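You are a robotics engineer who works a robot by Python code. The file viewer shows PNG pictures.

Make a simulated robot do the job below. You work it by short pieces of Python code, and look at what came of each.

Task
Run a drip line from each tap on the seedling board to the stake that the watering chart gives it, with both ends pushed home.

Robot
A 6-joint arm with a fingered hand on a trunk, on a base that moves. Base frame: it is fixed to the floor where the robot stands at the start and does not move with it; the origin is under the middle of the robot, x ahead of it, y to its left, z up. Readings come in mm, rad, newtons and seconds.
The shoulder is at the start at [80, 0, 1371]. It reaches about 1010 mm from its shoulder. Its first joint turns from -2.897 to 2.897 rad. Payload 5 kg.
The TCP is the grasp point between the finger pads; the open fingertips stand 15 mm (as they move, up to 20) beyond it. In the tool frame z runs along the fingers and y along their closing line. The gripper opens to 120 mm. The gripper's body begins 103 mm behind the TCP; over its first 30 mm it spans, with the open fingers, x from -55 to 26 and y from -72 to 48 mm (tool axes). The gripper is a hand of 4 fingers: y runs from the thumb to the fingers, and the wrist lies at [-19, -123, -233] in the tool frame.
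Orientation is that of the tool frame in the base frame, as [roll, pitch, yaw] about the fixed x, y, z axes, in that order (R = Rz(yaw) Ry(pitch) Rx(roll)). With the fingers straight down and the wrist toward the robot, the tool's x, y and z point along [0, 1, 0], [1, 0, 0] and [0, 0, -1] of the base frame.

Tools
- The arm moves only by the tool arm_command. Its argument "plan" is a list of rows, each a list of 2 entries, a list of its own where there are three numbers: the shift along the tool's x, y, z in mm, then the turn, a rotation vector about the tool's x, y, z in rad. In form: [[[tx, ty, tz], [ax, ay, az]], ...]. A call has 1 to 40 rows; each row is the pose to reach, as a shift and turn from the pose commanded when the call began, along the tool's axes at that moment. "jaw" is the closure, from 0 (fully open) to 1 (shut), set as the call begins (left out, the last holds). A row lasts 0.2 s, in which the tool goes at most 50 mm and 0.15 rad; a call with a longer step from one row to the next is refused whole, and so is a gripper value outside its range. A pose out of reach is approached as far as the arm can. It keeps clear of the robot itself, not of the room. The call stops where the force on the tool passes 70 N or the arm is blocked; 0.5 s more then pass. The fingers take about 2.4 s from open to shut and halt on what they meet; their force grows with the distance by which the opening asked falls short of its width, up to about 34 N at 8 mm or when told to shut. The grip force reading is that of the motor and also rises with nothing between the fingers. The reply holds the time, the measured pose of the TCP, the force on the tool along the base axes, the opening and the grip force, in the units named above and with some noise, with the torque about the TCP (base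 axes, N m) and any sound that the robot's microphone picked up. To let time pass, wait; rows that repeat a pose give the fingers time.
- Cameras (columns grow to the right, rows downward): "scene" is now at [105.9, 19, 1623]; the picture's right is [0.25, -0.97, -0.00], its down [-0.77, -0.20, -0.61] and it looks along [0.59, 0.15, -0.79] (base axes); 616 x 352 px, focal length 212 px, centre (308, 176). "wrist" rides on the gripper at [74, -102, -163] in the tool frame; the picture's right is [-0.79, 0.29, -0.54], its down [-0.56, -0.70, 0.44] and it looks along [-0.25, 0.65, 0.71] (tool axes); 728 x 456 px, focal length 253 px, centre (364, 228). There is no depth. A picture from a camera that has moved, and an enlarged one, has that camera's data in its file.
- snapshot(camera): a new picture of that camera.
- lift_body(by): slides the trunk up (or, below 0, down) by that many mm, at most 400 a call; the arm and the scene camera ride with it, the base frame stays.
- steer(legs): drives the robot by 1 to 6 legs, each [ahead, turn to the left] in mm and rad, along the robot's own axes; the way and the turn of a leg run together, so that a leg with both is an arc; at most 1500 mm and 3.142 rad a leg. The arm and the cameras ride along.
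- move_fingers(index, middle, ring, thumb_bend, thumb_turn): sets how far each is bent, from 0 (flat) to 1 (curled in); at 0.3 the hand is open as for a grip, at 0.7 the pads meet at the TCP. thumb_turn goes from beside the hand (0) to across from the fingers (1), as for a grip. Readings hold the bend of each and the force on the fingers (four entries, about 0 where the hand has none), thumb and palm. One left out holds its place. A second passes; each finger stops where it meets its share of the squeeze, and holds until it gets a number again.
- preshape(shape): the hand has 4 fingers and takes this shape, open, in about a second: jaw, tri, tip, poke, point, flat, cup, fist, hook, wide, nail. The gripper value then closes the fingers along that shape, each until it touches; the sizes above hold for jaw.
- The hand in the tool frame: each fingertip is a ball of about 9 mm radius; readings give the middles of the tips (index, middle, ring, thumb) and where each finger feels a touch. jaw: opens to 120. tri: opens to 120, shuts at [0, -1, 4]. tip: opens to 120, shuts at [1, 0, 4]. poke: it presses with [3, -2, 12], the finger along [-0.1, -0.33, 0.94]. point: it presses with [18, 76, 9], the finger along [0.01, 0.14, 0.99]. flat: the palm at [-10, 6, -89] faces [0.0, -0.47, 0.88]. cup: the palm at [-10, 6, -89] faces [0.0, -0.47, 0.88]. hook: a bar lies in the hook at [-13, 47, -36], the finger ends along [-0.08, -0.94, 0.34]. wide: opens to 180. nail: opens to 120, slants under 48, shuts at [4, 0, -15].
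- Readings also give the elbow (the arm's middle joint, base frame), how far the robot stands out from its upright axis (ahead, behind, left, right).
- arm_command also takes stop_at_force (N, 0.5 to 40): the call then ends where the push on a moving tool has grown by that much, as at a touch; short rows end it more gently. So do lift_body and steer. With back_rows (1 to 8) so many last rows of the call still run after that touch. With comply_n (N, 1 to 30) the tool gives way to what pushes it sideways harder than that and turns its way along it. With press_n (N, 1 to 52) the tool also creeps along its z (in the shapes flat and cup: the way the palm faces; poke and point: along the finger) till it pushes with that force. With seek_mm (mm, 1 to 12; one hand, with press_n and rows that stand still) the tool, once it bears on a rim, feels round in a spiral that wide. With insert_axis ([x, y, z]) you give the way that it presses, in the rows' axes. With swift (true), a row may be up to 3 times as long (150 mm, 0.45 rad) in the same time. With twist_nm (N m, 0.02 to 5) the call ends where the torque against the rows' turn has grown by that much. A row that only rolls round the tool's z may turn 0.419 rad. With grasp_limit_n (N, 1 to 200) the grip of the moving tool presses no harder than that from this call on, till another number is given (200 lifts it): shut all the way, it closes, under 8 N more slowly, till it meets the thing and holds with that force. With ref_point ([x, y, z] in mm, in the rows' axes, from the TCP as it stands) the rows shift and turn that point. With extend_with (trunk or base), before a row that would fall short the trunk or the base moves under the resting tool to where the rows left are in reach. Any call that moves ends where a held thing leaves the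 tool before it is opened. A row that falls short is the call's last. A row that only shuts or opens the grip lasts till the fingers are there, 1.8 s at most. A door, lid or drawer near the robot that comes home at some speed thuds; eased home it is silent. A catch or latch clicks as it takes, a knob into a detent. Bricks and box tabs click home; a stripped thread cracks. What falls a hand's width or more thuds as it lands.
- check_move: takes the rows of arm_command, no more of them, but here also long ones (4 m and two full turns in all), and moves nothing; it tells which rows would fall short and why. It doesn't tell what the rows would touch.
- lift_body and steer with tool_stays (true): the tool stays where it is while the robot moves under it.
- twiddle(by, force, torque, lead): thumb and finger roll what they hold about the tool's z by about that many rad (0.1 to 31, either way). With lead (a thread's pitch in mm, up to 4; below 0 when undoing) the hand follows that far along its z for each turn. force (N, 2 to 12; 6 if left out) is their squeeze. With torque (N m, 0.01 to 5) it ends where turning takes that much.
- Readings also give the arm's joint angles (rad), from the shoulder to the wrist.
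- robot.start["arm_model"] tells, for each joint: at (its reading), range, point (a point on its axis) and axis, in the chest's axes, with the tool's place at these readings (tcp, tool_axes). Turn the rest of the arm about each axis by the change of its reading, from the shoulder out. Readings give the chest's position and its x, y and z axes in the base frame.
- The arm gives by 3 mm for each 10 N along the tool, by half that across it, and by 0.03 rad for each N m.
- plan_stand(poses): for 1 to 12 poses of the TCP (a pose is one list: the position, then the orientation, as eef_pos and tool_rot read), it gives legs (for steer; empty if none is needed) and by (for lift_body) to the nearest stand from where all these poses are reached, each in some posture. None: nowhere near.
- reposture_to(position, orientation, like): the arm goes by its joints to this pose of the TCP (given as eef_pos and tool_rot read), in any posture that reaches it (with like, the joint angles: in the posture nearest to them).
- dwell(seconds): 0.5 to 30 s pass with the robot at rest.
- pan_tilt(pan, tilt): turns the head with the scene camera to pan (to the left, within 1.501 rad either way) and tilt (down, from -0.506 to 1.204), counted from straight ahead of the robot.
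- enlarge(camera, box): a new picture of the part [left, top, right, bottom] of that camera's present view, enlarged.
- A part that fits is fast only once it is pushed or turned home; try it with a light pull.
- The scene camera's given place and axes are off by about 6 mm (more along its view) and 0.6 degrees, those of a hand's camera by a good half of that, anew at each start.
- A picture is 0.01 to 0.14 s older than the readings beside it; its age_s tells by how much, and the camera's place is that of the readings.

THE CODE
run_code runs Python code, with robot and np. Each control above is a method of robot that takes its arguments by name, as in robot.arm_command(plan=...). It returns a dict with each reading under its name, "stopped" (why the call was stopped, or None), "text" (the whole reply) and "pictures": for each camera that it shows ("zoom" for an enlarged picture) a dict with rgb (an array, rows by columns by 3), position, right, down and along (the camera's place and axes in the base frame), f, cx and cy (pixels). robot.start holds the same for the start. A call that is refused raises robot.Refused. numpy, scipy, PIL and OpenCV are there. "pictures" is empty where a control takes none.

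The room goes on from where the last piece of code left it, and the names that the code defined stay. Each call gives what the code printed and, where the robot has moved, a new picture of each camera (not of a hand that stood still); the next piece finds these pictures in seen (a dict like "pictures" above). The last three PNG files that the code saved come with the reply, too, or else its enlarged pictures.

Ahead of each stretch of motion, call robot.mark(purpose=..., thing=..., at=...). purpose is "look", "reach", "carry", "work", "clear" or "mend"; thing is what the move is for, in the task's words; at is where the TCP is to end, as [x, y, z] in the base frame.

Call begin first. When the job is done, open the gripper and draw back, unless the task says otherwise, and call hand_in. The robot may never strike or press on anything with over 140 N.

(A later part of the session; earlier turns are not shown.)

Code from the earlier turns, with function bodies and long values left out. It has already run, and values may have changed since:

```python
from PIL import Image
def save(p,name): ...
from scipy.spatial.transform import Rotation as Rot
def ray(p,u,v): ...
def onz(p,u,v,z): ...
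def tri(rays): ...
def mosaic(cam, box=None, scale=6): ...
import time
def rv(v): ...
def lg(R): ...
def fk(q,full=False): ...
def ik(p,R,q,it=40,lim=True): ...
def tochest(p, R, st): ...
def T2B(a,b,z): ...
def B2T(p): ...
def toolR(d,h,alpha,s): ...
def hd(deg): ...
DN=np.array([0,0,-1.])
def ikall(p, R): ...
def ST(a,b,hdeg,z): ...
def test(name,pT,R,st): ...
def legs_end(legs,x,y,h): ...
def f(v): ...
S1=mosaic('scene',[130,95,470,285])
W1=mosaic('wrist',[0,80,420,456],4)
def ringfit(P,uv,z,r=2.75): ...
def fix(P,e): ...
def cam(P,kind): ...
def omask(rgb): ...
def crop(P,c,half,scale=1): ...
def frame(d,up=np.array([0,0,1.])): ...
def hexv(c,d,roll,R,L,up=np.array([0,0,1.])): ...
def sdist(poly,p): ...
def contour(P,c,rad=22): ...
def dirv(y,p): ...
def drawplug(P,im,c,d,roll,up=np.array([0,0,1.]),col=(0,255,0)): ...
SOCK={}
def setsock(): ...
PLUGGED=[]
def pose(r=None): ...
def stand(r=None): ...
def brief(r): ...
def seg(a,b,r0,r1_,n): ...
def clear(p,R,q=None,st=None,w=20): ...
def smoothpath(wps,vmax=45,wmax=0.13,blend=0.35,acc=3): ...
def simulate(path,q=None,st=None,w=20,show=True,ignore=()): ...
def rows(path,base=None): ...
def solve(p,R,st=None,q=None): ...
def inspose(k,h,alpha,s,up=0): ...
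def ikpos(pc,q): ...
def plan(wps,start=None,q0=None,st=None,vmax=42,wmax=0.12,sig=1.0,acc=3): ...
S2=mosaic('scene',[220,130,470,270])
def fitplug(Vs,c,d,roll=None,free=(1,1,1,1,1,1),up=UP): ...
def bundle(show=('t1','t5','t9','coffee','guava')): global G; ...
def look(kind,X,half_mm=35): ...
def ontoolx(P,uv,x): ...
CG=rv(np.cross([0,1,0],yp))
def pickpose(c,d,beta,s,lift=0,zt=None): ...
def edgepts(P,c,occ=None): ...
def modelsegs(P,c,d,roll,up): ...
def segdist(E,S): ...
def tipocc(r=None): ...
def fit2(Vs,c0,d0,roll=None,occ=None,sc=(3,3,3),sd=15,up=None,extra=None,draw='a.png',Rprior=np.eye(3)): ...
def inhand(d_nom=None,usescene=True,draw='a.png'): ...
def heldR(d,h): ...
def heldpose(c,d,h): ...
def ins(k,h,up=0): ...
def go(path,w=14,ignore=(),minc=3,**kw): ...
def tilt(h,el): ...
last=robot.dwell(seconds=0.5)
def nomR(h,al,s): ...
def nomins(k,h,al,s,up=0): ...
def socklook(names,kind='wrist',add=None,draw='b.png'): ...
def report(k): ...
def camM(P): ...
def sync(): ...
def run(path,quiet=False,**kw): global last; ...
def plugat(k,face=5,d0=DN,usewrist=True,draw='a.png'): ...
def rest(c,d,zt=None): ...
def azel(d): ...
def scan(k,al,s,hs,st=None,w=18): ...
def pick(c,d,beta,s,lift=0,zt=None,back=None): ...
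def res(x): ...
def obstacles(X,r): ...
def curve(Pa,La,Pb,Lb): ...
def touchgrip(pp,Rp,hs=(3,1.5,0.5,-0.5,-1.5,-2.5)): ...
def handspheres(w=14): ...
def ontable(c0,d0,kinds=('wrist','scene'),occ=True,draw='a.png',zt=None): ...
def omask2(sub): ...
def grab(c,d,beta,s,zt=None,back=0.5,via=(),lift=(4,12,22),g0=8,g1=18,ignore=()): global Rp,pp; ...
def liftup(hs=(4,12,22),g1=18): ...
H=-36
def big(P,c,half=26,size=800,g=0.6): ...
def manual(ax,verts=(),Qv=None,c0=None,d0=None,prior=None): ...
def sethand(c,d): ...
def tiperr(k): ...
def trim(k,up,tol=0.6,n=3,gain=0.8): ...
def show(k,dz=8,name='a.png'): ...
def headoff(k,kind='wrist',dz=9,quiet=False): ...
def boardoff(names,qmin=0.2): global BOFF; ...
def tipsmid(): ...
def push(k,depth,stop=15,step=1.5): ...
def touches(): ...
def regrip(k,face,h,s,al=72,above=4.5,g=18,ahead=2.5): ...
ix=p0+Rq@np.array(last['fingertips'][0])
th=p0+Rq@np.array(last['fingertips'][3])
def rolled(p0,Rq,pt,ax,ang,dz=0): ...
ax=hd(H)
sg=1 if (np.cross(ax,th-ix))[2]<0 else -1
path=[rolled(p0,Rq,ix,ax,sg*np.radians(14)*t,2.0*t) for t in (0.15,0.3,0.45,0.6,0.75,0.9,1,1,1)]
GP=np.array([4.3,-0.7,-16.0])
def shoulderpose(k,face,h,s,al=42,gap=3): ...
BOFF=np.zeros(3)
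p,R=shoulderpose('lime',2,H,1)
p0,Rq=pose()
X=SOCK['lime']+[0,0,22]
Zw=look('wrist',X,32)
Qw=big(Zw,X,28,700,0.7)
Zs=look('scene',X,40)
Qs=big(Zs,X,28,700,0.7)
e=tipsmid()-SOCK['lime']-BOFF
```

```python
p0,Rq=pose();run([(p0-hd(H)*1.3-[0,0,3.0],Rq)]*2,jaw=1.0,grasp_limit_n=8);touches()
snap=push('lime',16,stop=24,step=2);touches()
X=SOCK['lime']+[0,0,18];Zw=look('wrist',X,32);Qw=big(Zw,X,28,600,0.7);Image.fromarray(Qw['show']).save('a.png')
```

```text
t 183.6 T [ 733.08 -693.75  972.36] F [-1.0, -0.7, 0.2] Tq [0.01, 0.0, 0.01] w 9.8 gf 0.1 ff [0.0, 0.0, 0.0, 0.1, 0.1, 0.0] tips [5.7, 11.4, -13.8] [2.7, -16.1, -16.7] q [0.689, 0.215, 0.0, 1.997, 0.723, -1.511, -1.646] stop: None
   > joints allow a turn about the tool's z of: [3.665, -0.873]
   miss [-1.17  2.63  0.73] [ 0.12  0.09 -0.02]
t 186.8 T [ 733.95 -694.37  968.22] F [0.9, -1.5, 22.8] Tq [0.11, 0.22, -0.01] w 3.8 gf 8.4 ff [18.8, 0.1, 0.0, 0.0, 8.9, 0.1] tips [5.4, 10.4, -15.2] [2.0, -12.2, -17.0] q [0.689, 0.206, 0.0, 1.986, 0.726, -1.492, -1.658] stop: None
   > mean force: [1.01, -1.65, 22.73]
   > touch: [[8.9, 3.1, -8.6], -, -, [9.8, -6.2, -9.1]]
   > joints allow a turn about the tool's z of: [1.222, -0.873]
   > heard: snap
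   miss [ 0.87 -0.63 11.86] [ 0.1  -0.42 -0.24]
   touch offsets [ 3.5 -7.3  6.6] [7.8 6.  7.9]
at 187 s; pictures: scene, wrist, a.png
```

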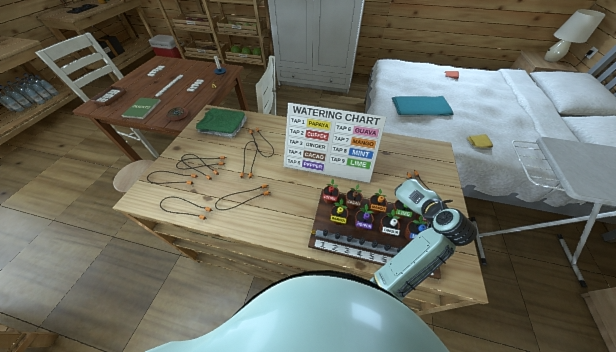

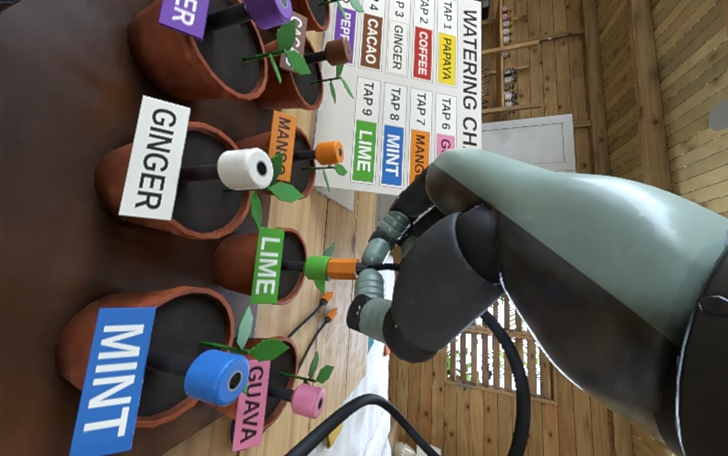

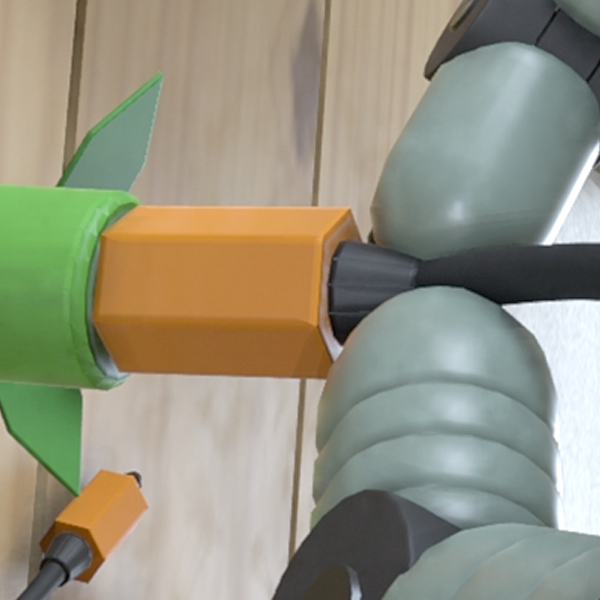

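```python
PLUGGED.append('lime')
p0,Rq=pose()
robot.mark(purpose='clear',thing='second end of the drip line in the lime stake',at=list(p0+T2B(-25,45,45)))
run([(p0+[0,0,8],Rq),(p0+[0,0,14],Rq)],jaw=0.78,quiet=True)
S2c=cam(S2,'scene')
RF,dF,_,_,_=fit2([S2c,cam(S1,'scene'),cam(W1,'wrist')],onz(S2c,1137,274,827.5),hd(19),None,None,sc=(5,5,1),draw=None);RE,dE,_,_,_=fit2([S2c,cam(S1,'scene')],onz(S2c,1183,262,827.5),hd(19),None,None,sc=(5,5,1),draw=None)
print(B2T(RF),azel(dF),B2T(RE),azel(dE))
p0,Rq=pose()
go(plan([(p0-hd(H)*35+[0,0,15],Rq),(T2B(720,-610,1110),Rq)]),w=27,ignore=('lime',))
robot.mark(purpose='reach',thing='first end of the drip line behind the board',at=list(pick(RF,dF,13,1)[0]))
last=robot.lift_body(by=-80);time.sleep(0.4);sync();brief(last);print(stand())
S3=mosaic('scene',[340,150,500,290],5);save(S3,'a.png')
```

```text
[ 958.7  -744.16  828.22] (np.float64(26.3), np.float64(-2.9)) [ 980.1  -780.64  827.25] (np.float64(23.7), np.float64(-2.3))
rows 7 ikerr 0.0 margin 0.18 dq 0.09 min|j6| 1.53 wd 465 qend [ 0.54  0.35  2.34  0.65 -1.83 -1.27] [('leaf lime', (39, 0)), ('leaf mint', (39, 0)), ('mint', (50, 0)), ('leaf ginger', (53, 0))]
t 190.5 T [ 722.41 -609.71 1110.39] F [-0.5, 0.0, -0.8] Tq [0.02, 0.02, 0.0] w 26.7 gf 0.0 ff [0.0, 0.0, 0.1, 0.1, 0.1, 0.0] tips [3.8, 23.4, -14.5] [1.4, -23.3, -16.4] q [0.529, 0.354, 0.0, 2.339, 0.634, -1.826, -1.262] stop: None
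   > joints allow a turn about the tool's z of: [2.967, -0.175]
   > heard: pop
   miss [2.41 0.29 0.39] [ 0.01  0.01 -0.  ]
t 193.2 T [ 721.13 -607.84 1030.67] F [-0.4, 0.2, 0.5] Tq [0.05, -0.01, 0.03] w 27.2 gf 0.0 ff [0.0, 0.0, 0.0, 0.1, 0.0, 0.0] tips [3.8, 23.4, -14.5] [2.5, -23.4, -15.7] q [0.529, 0.354, 0.0, 2.34, 0.634, -1.827, -1.262] stop: None
(290.9, -362.0, np.float64(0.35768217481451), 1291.0)
at 195 s; pictures: scene, wrist, a.png
```

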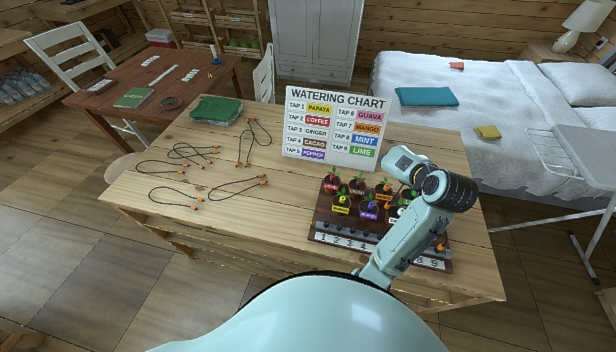

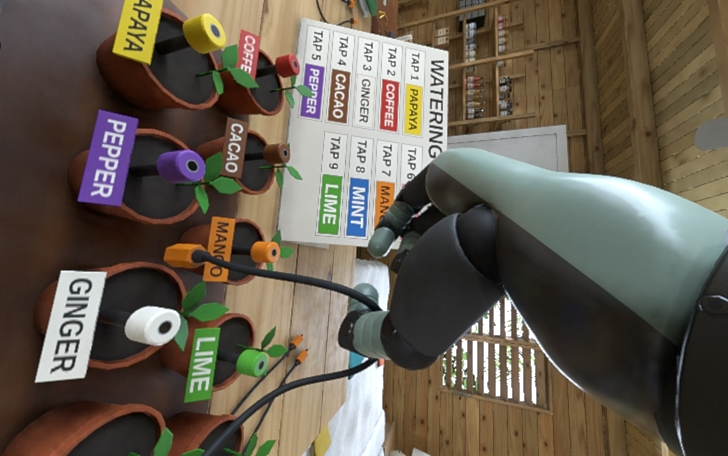

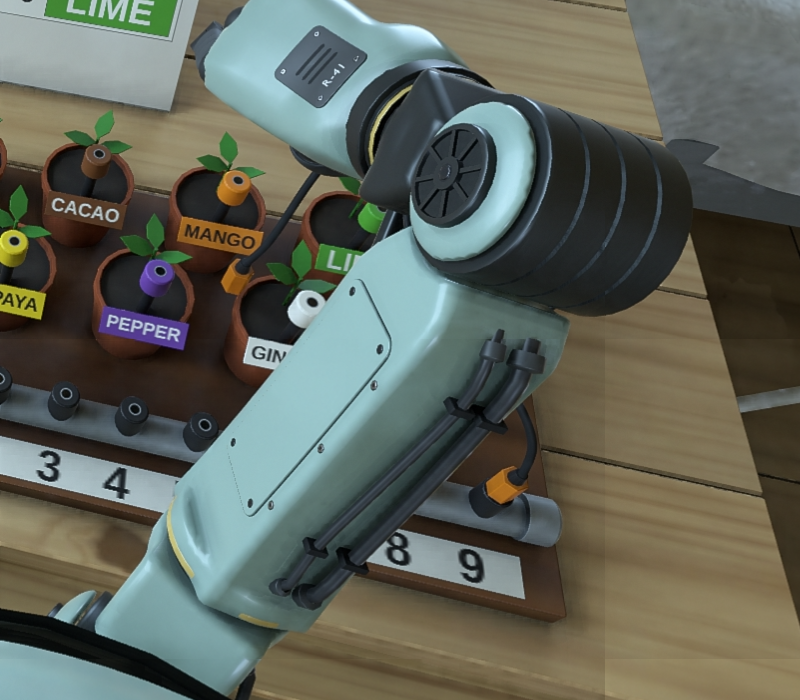

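```python
if 'lime' in PLUGGED: PLUGGED.remove('lime')
print(PLUGGED)
import inspect
W=robot.snapshot(camera='wrist'); S=robot.snapshot(camera='scene')
from PIL import Image
Image.fromarray(W['pictures']['wrist']['rgb']).resize((1456,912),Image.LANCZOS).save('w.png')
Image.fromarray(S['pictures']['scene']['rgb']).resize((1848,1056),Image.LANCZOS).save('s.png')
```

```text
['t9']
at 195 s; pictures: w.png, s.png
```

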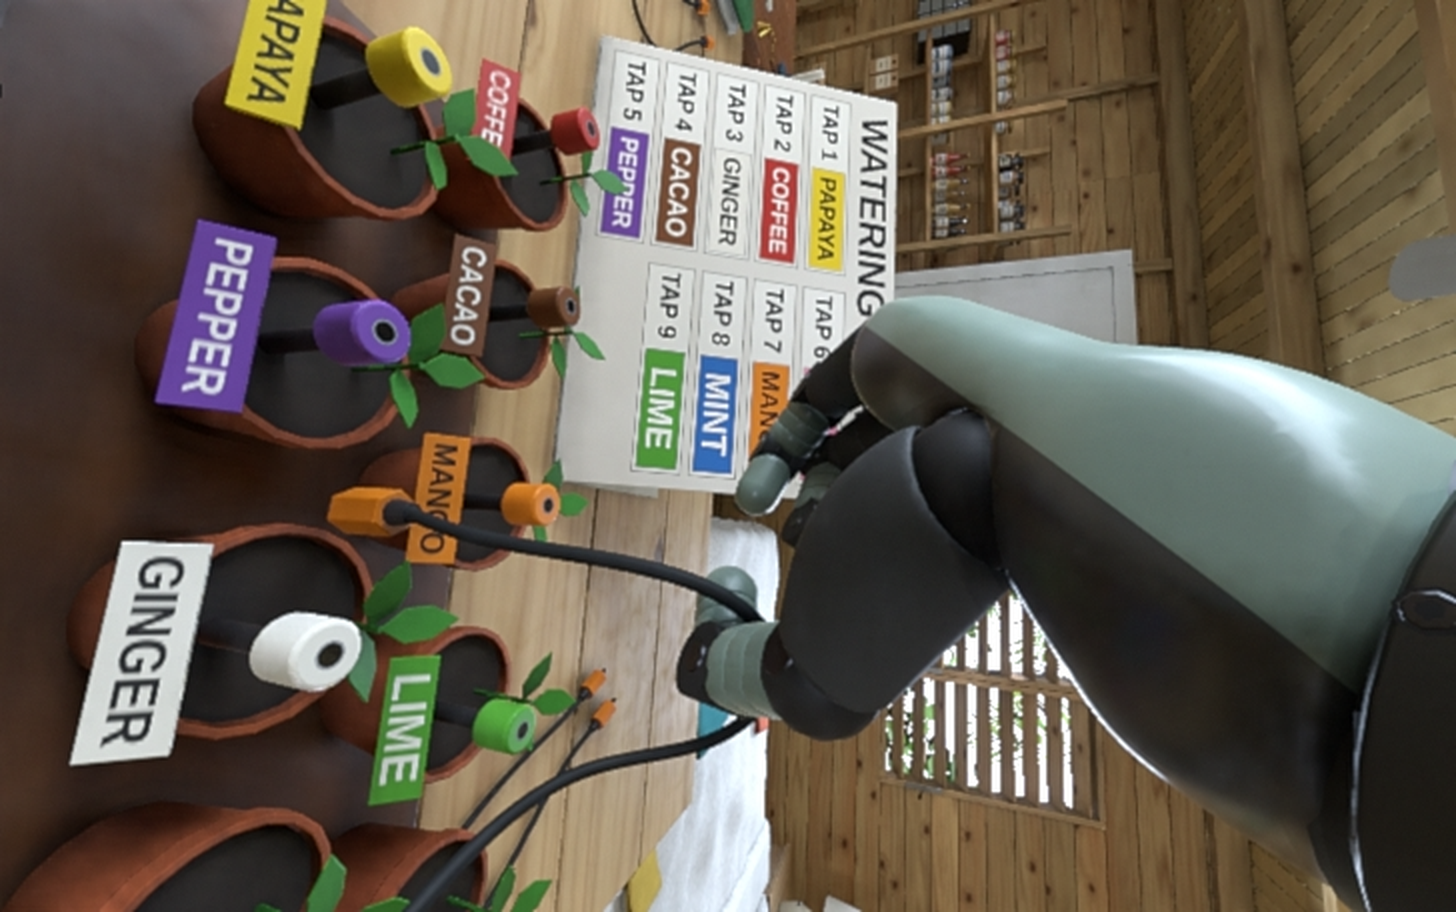

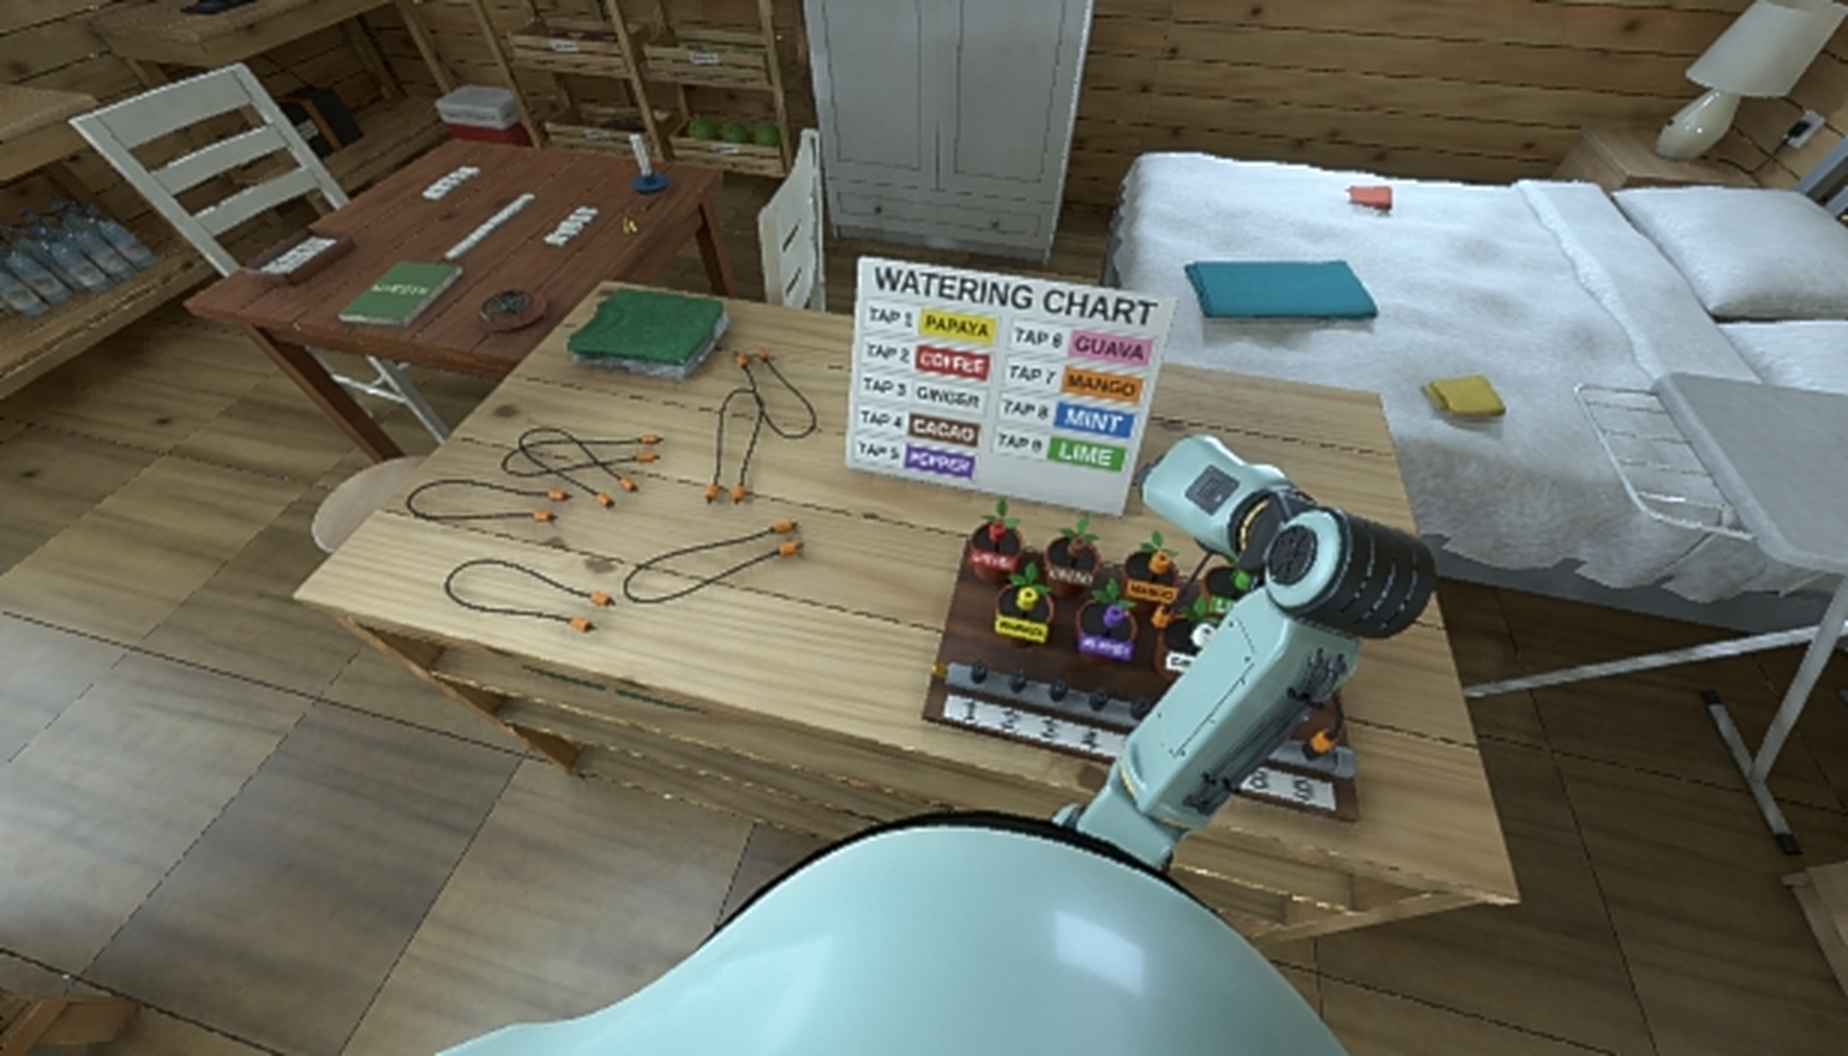

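```python
Wm=cam(mosaic('wrist',[100,200,420,456],4),'wrist'); save(Wm,'w.png')
Sm=cam(mosaic('scene',[340,140,480,280],6),'scene'); save(Sm,'s.png')
W0=cam(robot.snapshot(camera='wrist')['pictures']['wrist'],'wrist');S0_=cam(robot.snapshot(camera='scene')['pictures']['scene'],'scene')
X,e=tri([ray(W0,184,255),ray(S0_,1161/3,617/3)]);print(B2T(X),e)
p,R=pose();print('thumb tip',B2T(p+R@np.array(last['fingertips'][3])),'axes',B2T(R[:,0]),B2T(R[:,1]),B2T(R[:,2]),'cam',B2T(W0['position']),'scene',B2T(S0_['position']))
```

```text
[ 660.01 -598.08  918.52] [0.3883561067899557, 0.3883561067899135]
thumb tip [ 697.07 -619.74 1039.59] axes [-0.58  0.46 -0.67] [0.59 0.81 0.05] [ 0.56 -0.37 -0.74] cam [ 531.72 -597.19 1095.7 ] scene [ 254.93 -427.14 1547.42]
at 195 s; pictures: w.png, s.png
```

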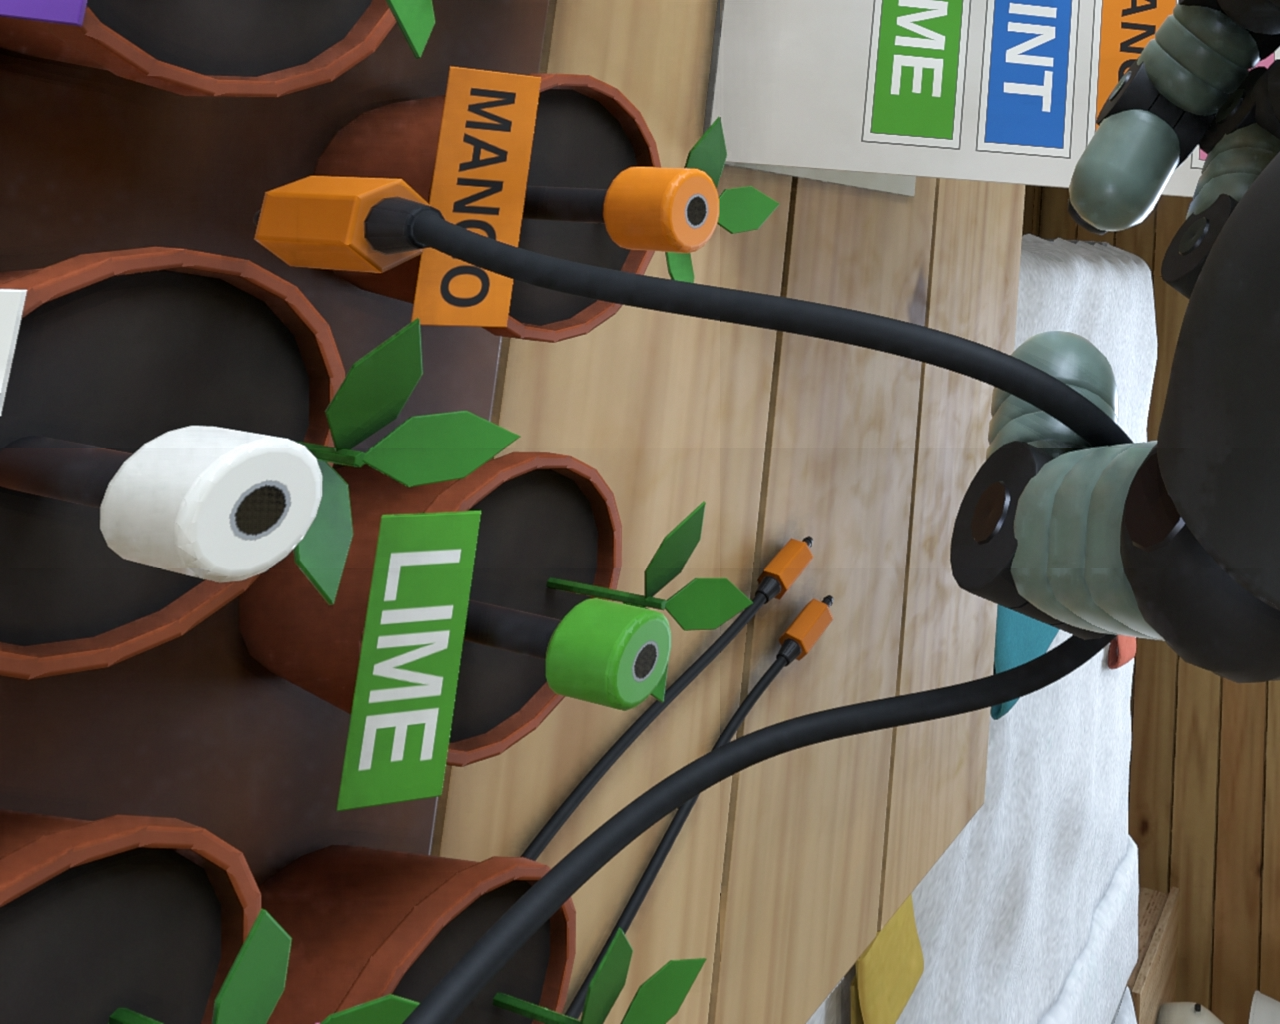

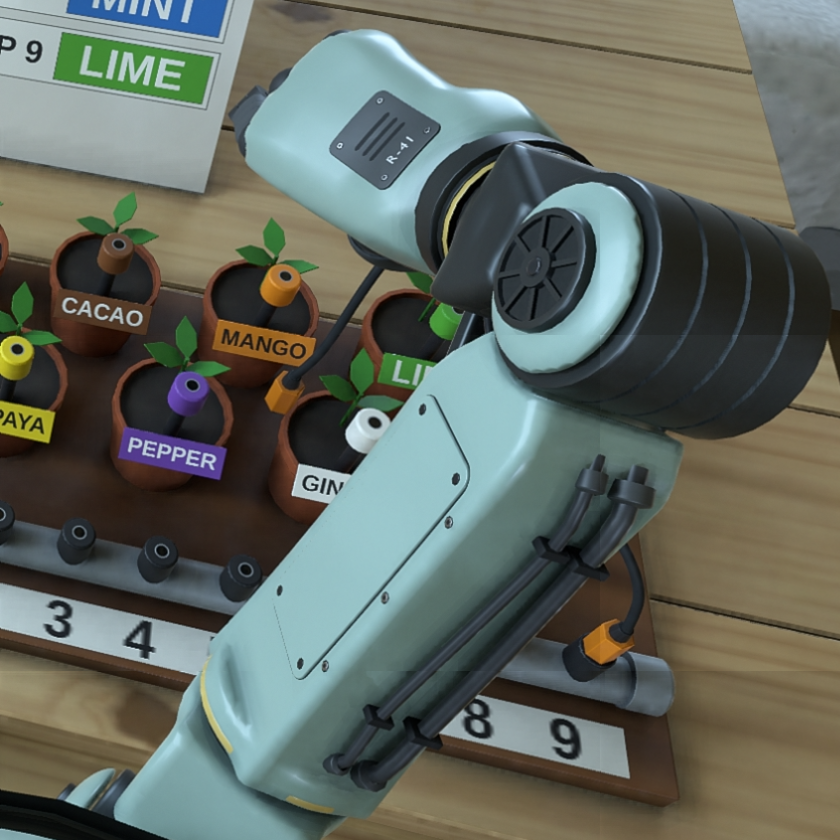

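```python
dL=hd(28)
pW,RW=pick(T2B(862,-682,827),dL,13,1)
pW=T2B(862,-682,1010)
path=plan([(T2B(745,-630,1075),None),(T2B(815,-660,1062),None),(pW,RW,'j')],vmax=22,wmax=0.085)
for p_,R_ in path[::3]: print(B2T(p_),B2T(R_[:,1]),B2T(R_[:,2]))
simulate(path,w=6)
print(robot.check_move(plan=rows(path))['text'][:300])
```

```text
[ 722.36 -608.99 1032.96] [0.61 0.79 0.06] [ 0.55 -0.37 -0.75]
[ 732.07 -618.   1050.99] [0.75 0.65 0.14] [ 0.47 -0.38 -0.79]
[ 743.14 -627.75 1069.41] [0.86 0.45 0.22] [ 0.41 -0.36 -0.84]
[ 760.8  -636.77 1072.04] [0.93 0.24 0.26] [ 0.33 -0.3  -0.9 ]
[ 781.21 -645.52 1068.28] [0.96 0.01 0.26] [ 0.26 -0.21 -0.94]
[ 801.8  -654.35 1064.39] [ 0.95 -0.23  0.24] [ 0.21 -0.13 -0.97]
[ 820.29 -662.5  1055.65] [ 0.87 -0.45  0.19] [ 0.19 -0.04 -0.98]
[ 835.52 -669.61 1039.29] [ 0.75 -0.65  0.12] [ 0.18  0.03 -0.98]
[ 851.2  -676.94 1021.95] [ 0.58 -0.82  0.06] [ 0.2   0.07 -0.98]
[ 862. -682. 1010.] [ 0.44 -0.9   0.02] [ 0.21  0.08 -0.97]
rows 28 ikerr 0.0 margin 0.18 dq 0.08 min|j6| 1.78 wd 546 qend [ 0.28  0.69  1.73 -0.35 -1.78  0.72] [('pepper', (76, 27)), ('t4', (78, 19)), ('t3', (80, 25)), ('table', (82, 6))]
every row is in reach
fingertips at the last pose, as now bent (base frame): [[1067.0, -342.0, 1028.0], [1031.0, -340.0, 1063.0], [1012.0, -355.0, 1068.0], [1033.0, -311.0, 1027.0]]
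at 195 s; pictures: scene, wrist
```

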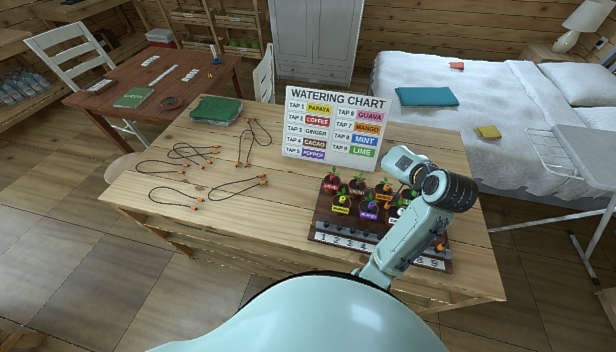

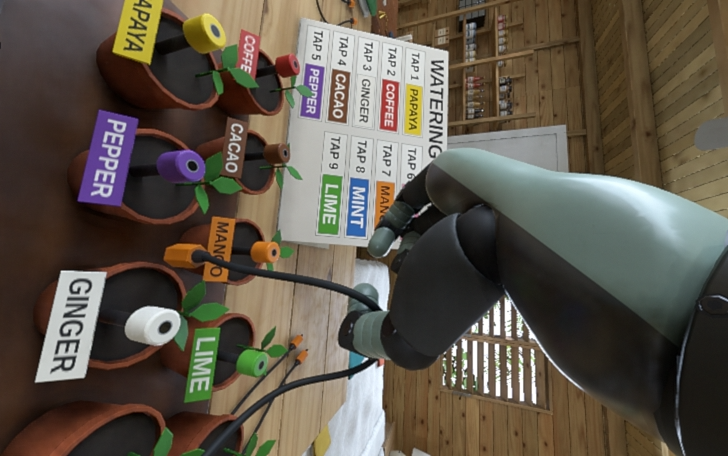

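```python
robot.mark(purpose='mend',thing='loose end of the drip line from tap 9',at=pW.round().tolist())
go(path,w=6,jaw=0.96,grasp_limit_n=4)
W=robot.snapshot(camera='wrist')
Image.fromarray(W['pictures']['wrist']['rgb']).resize((1456,912),Image.LANCZOS).save('w.png')
Sm=cam(mosaic('scene',[350,120,490,280],6),'scene'); save(Sm,'s.png')
```

```text
rows 28 ikerr 0.0 margin 0.18 dq 0.08 min|j6| 1.78 wd 546 qend [ 0.28  0.69  1.73 -0.35 -1.78  0.72] [('pepper', (76, 27)), ('t4', (78, 19)), ('t3', (80, 25)), ('table', (82, 6))]
t 201.7 T [ 864.08 -680.33 1010.98] F [-1.4, -1.4, -0.9] Tq [0.02, -0.07, 0.02] w 4.9 gf 0.1 ff [0.0, 0.0, 0.0, 0.0, 0.1, 0.0] tips [5.1, 12.4, -15.7] [3.3, -11.5, -15.7] q [0.276, 0.686, 0.0, 1.731, -0.354, -1.775, 0.716] stop: None
   > joints allow a turn about the tool's z of: [0.524, -2.618]
   miss [2.08 1.67 0.98] [-0.17 -0.36  0.21]
at 202 s; pictures: scene, wrist, w.png, s.png
```

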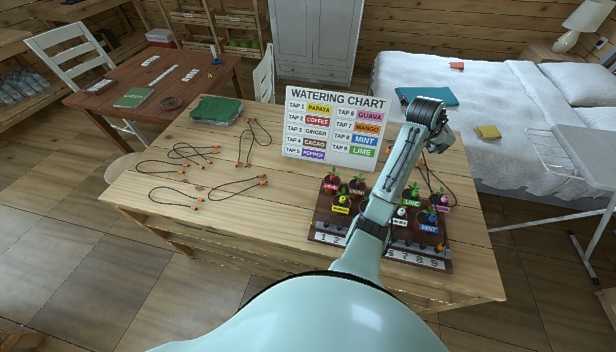

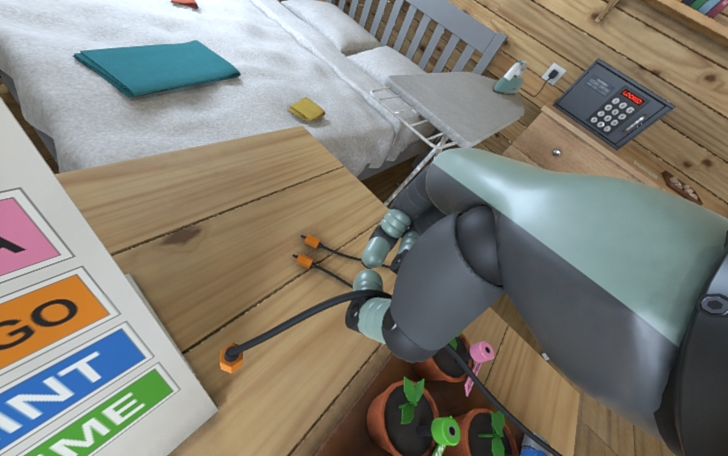

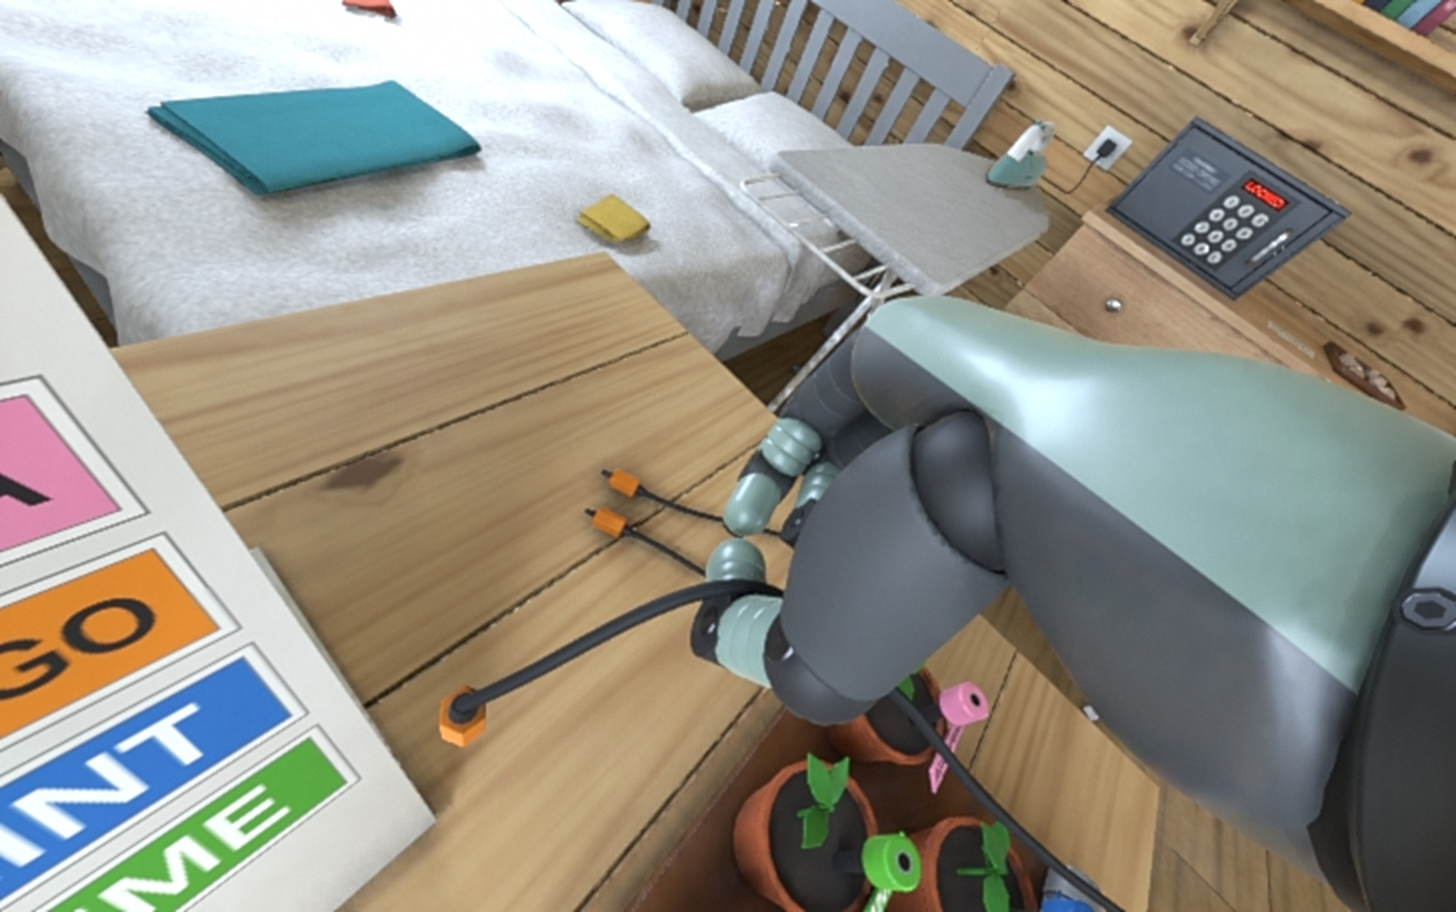

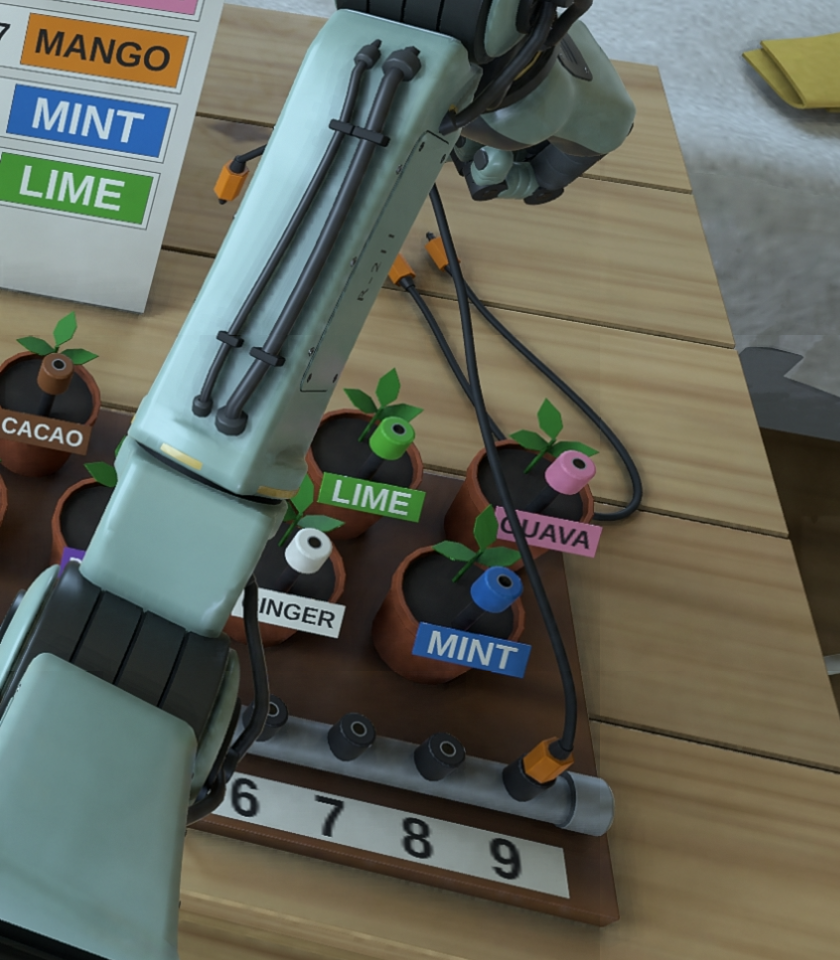

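```python
W0=cam(robot.snapshot(camera='wrist')['pictures']['wrist'],'wrist')
X,e=tri([ray(W0,231,360),ray(Sm,231,180)]);print(B2T(X),e)
c,d,ro,cost,off=fit2([look('wrist',X,30),look('scene',X,40)],X,DN,None,None,sc=(6,6,6),sd=25)
print(B2T(c),B2T(d),cost,off,'barb',B2T(c+20*d))
p,R=pose();print('crook',B2T(p+R@np.array([3,-22,-27])))
Q=look('scene',SOCK['t9']+[0,0,10],30);save(Q,'b.png')
```

```text
[ 886.45 -587.57  957.48] [0.23381986691519638, 0.23381986691519477]
[ 887.11 -588.46  956.71] [-0.02  0.02 -1.  ] 0.12088573071404227 [ 0.01 -0.23] barb [ 886.69 -588.15  936.72]
crook [ 851.14 -661.23 1037.24]
at 202 s; pictures: a.png, b.png
```

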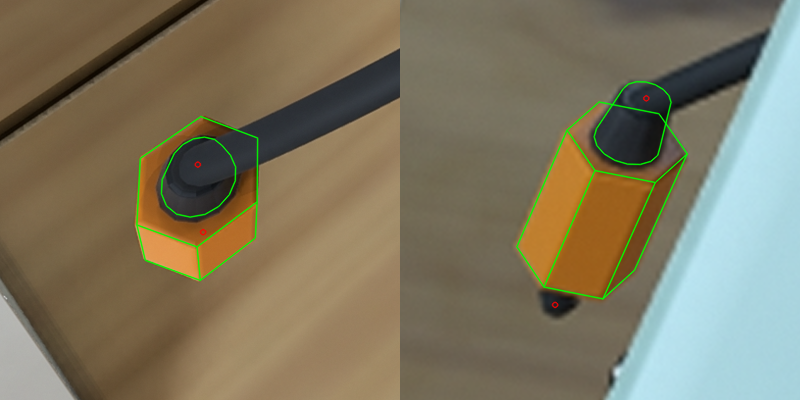

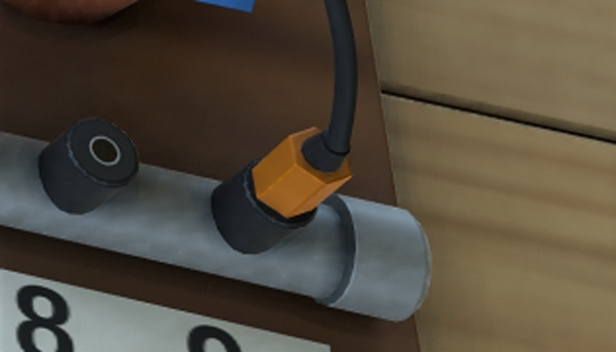

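```python
p0,R0=pose();offb=c+20*d-p0
pA=T2B(884,-660,820)-offb
pB=pA+T2B(-24,-24,-30)
path=plan([(pA+[0,0,25],R0),(pA,R0),(pB,R0)],vmax=20,sig=0.5)
robot.mark(purpose='mend',thing='loose end of the drip line from tap 9',at=pB.round().tolist())
go(path,w=6)
W=robot.snapshot(camera='wrist')
Image.fromarray(W['pictures']['wrist']['rgb']).resize((1456,912),Image.LANCZOS).save('w.png')
Sm=cam(mosaic('scene',[350,120,490,280],6),'scene'); save(Sm,'s.png')
```

```text
rows 12 ikerr 0.0 margin 0.26 dq 0.73 min|j6| 1.41 wd 591 qend [ 0.55  0.6   1.45  0.11 -1.41 -0.17] [('leaf guava', (2, 11)), ('pot guava', (14, 11)), ('guava', (23, 11)), ('leaf lime', (25, 11))]
NOT RUN every row is in reach
Traceback (most recent call last):
  File "code102", line 7, in <module>
    go(path,w=6)
    ~~^^^^^^^^^^
  File "code33", line 6, in go
    print('NOT RUN',txt.split('\n')[0]);raise RuntimeError('path')
                                        ^^^^^^^^^^^^^^^^^^^^^^^^^^
RuntimeError: path
at 202 s; pictures: scene, wrist
```

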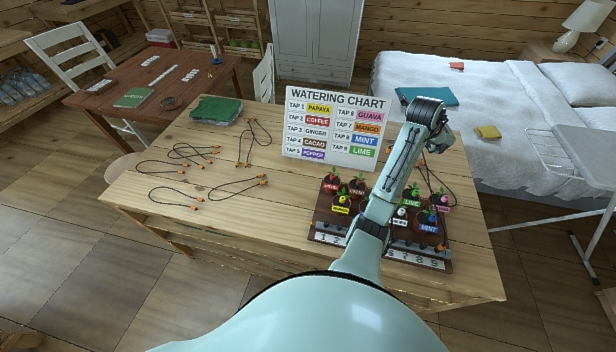

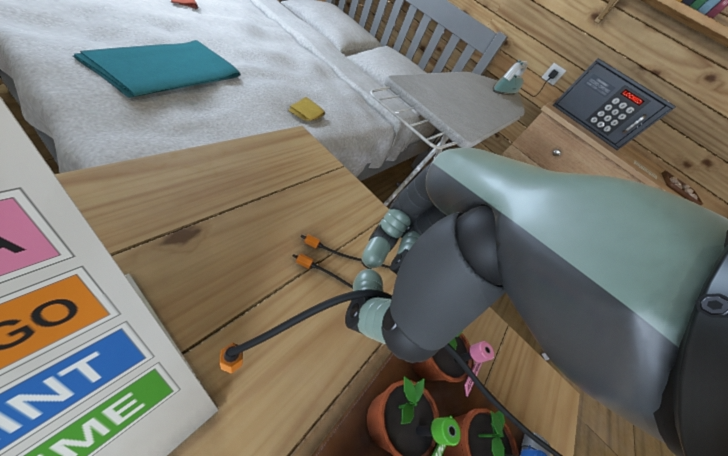

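```python
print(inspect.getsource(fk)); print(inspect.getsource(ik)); print(robot.start['arm_model'].keys(), robot.start['arm_model'].get('tool_axes'))
import types
used=set()
for n_,f_ in list(globals().items()):
    if isinstance(f_,types.FunctionType) and f_.__code__.co_filename.startswith('code'):
        def names(co):
            s=set(co.co_names)
            for c_ in co.co_consts:
                if isinstance(c_,types.CodeType): s|=names(c_)
            return s
        used|=names(f_.__code__)
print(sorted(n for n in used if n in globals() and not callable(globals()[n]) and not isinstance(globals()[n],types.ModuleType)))
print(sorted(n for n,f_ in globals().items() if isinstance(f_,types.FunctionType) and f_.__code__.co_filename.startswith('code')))
```

```text
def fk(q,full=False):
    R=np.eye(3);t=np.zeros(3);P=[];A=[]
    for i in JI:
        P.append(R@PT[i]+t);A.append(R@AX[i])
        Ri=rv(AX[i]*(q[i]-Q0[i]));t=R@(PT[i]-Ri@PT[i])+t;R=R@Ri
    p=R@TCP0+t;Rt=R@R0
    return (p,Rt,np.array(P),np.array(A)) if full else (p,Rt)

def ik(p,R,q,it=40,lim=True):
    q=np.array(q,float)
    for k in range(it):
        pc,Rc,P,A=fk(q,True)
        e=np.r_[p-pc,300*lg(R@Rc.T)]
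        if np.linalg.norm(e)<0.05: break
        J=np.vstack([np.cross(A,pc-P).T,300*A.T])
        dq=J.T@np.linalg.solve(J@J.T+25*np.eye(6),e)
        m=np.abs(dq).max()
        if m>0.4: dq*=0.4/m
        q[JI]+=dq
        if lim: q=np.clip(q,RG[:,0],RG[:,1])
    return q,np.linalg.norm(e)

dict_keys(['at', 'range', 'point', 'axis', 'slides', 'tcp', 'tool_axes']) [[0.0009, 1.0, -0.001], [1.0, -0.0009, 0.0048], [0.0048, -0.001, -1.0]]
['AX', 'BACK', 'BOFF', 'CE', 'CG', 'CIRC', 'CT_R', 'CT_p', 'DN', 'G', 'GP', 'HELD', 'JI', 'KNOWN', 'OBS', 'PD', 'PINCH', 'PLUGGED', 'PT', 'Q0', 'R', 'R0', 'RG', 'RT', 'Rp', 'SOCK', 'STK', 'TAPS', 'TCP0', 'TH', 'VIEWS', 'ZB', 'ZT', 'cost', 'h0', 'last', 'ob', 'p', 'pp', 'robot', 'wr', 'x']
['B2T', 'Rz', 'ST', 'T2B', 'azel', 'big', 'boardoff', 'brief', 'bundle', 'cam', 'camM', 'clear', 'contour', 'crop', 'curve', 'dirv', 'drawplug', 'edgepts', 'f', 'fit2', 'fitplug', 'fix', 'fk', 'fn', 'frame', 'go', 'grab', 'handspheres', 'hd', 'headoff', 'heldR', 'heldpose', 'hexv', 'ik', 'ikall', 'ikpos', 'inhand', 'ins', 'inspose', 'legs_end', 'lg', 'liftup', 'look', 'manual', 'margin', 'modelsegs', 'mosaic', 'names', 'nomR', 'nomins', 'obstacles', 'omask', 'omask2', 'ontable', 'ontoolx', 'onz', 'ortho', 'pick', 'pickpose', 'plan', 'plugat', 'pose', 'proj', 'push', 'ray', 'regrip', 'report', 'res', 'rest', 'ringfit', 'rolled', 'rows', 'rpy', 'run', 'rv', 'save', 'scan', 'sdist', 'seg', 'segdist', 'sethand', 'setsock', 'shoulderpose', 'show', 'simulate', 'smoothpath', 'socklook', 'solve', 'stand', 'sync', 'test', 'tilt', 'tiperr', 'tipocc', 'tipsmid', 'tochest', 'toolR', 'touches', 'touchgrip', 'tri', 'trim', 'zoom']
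at 202 s; pictures: none, as the robot has not moved
```

```python
R0=Rot.from_matrix(np.array(robot.start['arm_model']['tool_axes']).T).as_matrix()
pn,Rn=pose();pc_,Rc_=tochest(pn,Rn,stand());pf,Rf=fk(np.array(last['joint angles']));print(pf-pc_,np.degrees(lg(Rf@Rc_.T)))
offb=c+20*d-pn
pA=T2B(892,-655,820)-offb
pB=pA+T2B(-20,-24,-30)
path=plan([(pA+[0,0,25],Rn),(pA,Rn),(pB,Rn)],vmax=20,sig=0.5)
robot.mark(purpose='mend',thing='loose end of the drip line from tap 9',at=pB.round().tolist())
go(path,w=6)
def views(sbox=None):
    W=robot.snapshot(camera='wrist')
    Image.fromarray(W['pictures']['wrist']['rgb']).resize((1456,912),Image.LANCZOS).save('w.png')
    if sbox is not None:
        Sm=cam(mosaic('scene',sbox,6),'scene'); save(Sm,'s.png'); return cam(W['pictures']['wrist'],'wrist'),Sm
    return cam(W['pictures']['wrist'],'wrist'),None
W0,Sm=views([350,120,490,280])
```

```text
[-0.84  0.27 -0.59] [ 0.1   0.19 -0.03]
rows 11 ikerr 0.0 margin 0.25 dq 0.05 min|j6| 1.38 wd 598 qend [ 0.44  0.54  1.51 -0.25 -1.38  0.7 ] [('leaf guava', (8, 10)), ('leaf lime', (24, 10)), ('pot guava', (25, 10)), ('guava', (32, 10))]
t 204.9 T [ 847.57 -771.5   864.36] F [0.8, 1.3, 0.5] Tq [0.01, 0.01, -0.01] w 5.1 gf 0.0 ff [0.1, 0.0, 0.0, 0.0, 0.0, 0.0] tips [5.1, 12.4, -15.7] [3.2, -11.7, -16.9] q [0.442, 0.536, 0.0, 1.513, -0.251, -1.388, 0.7] stop: None
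   > joints allow a turn about the tool's z of: [1.571, -2.269]
   miss [-1.82 -0.31  0.11] [ 0.06  0.12 -0.1 ]
at 205 s; pictures: scene, wrist, w.png, s.png
```

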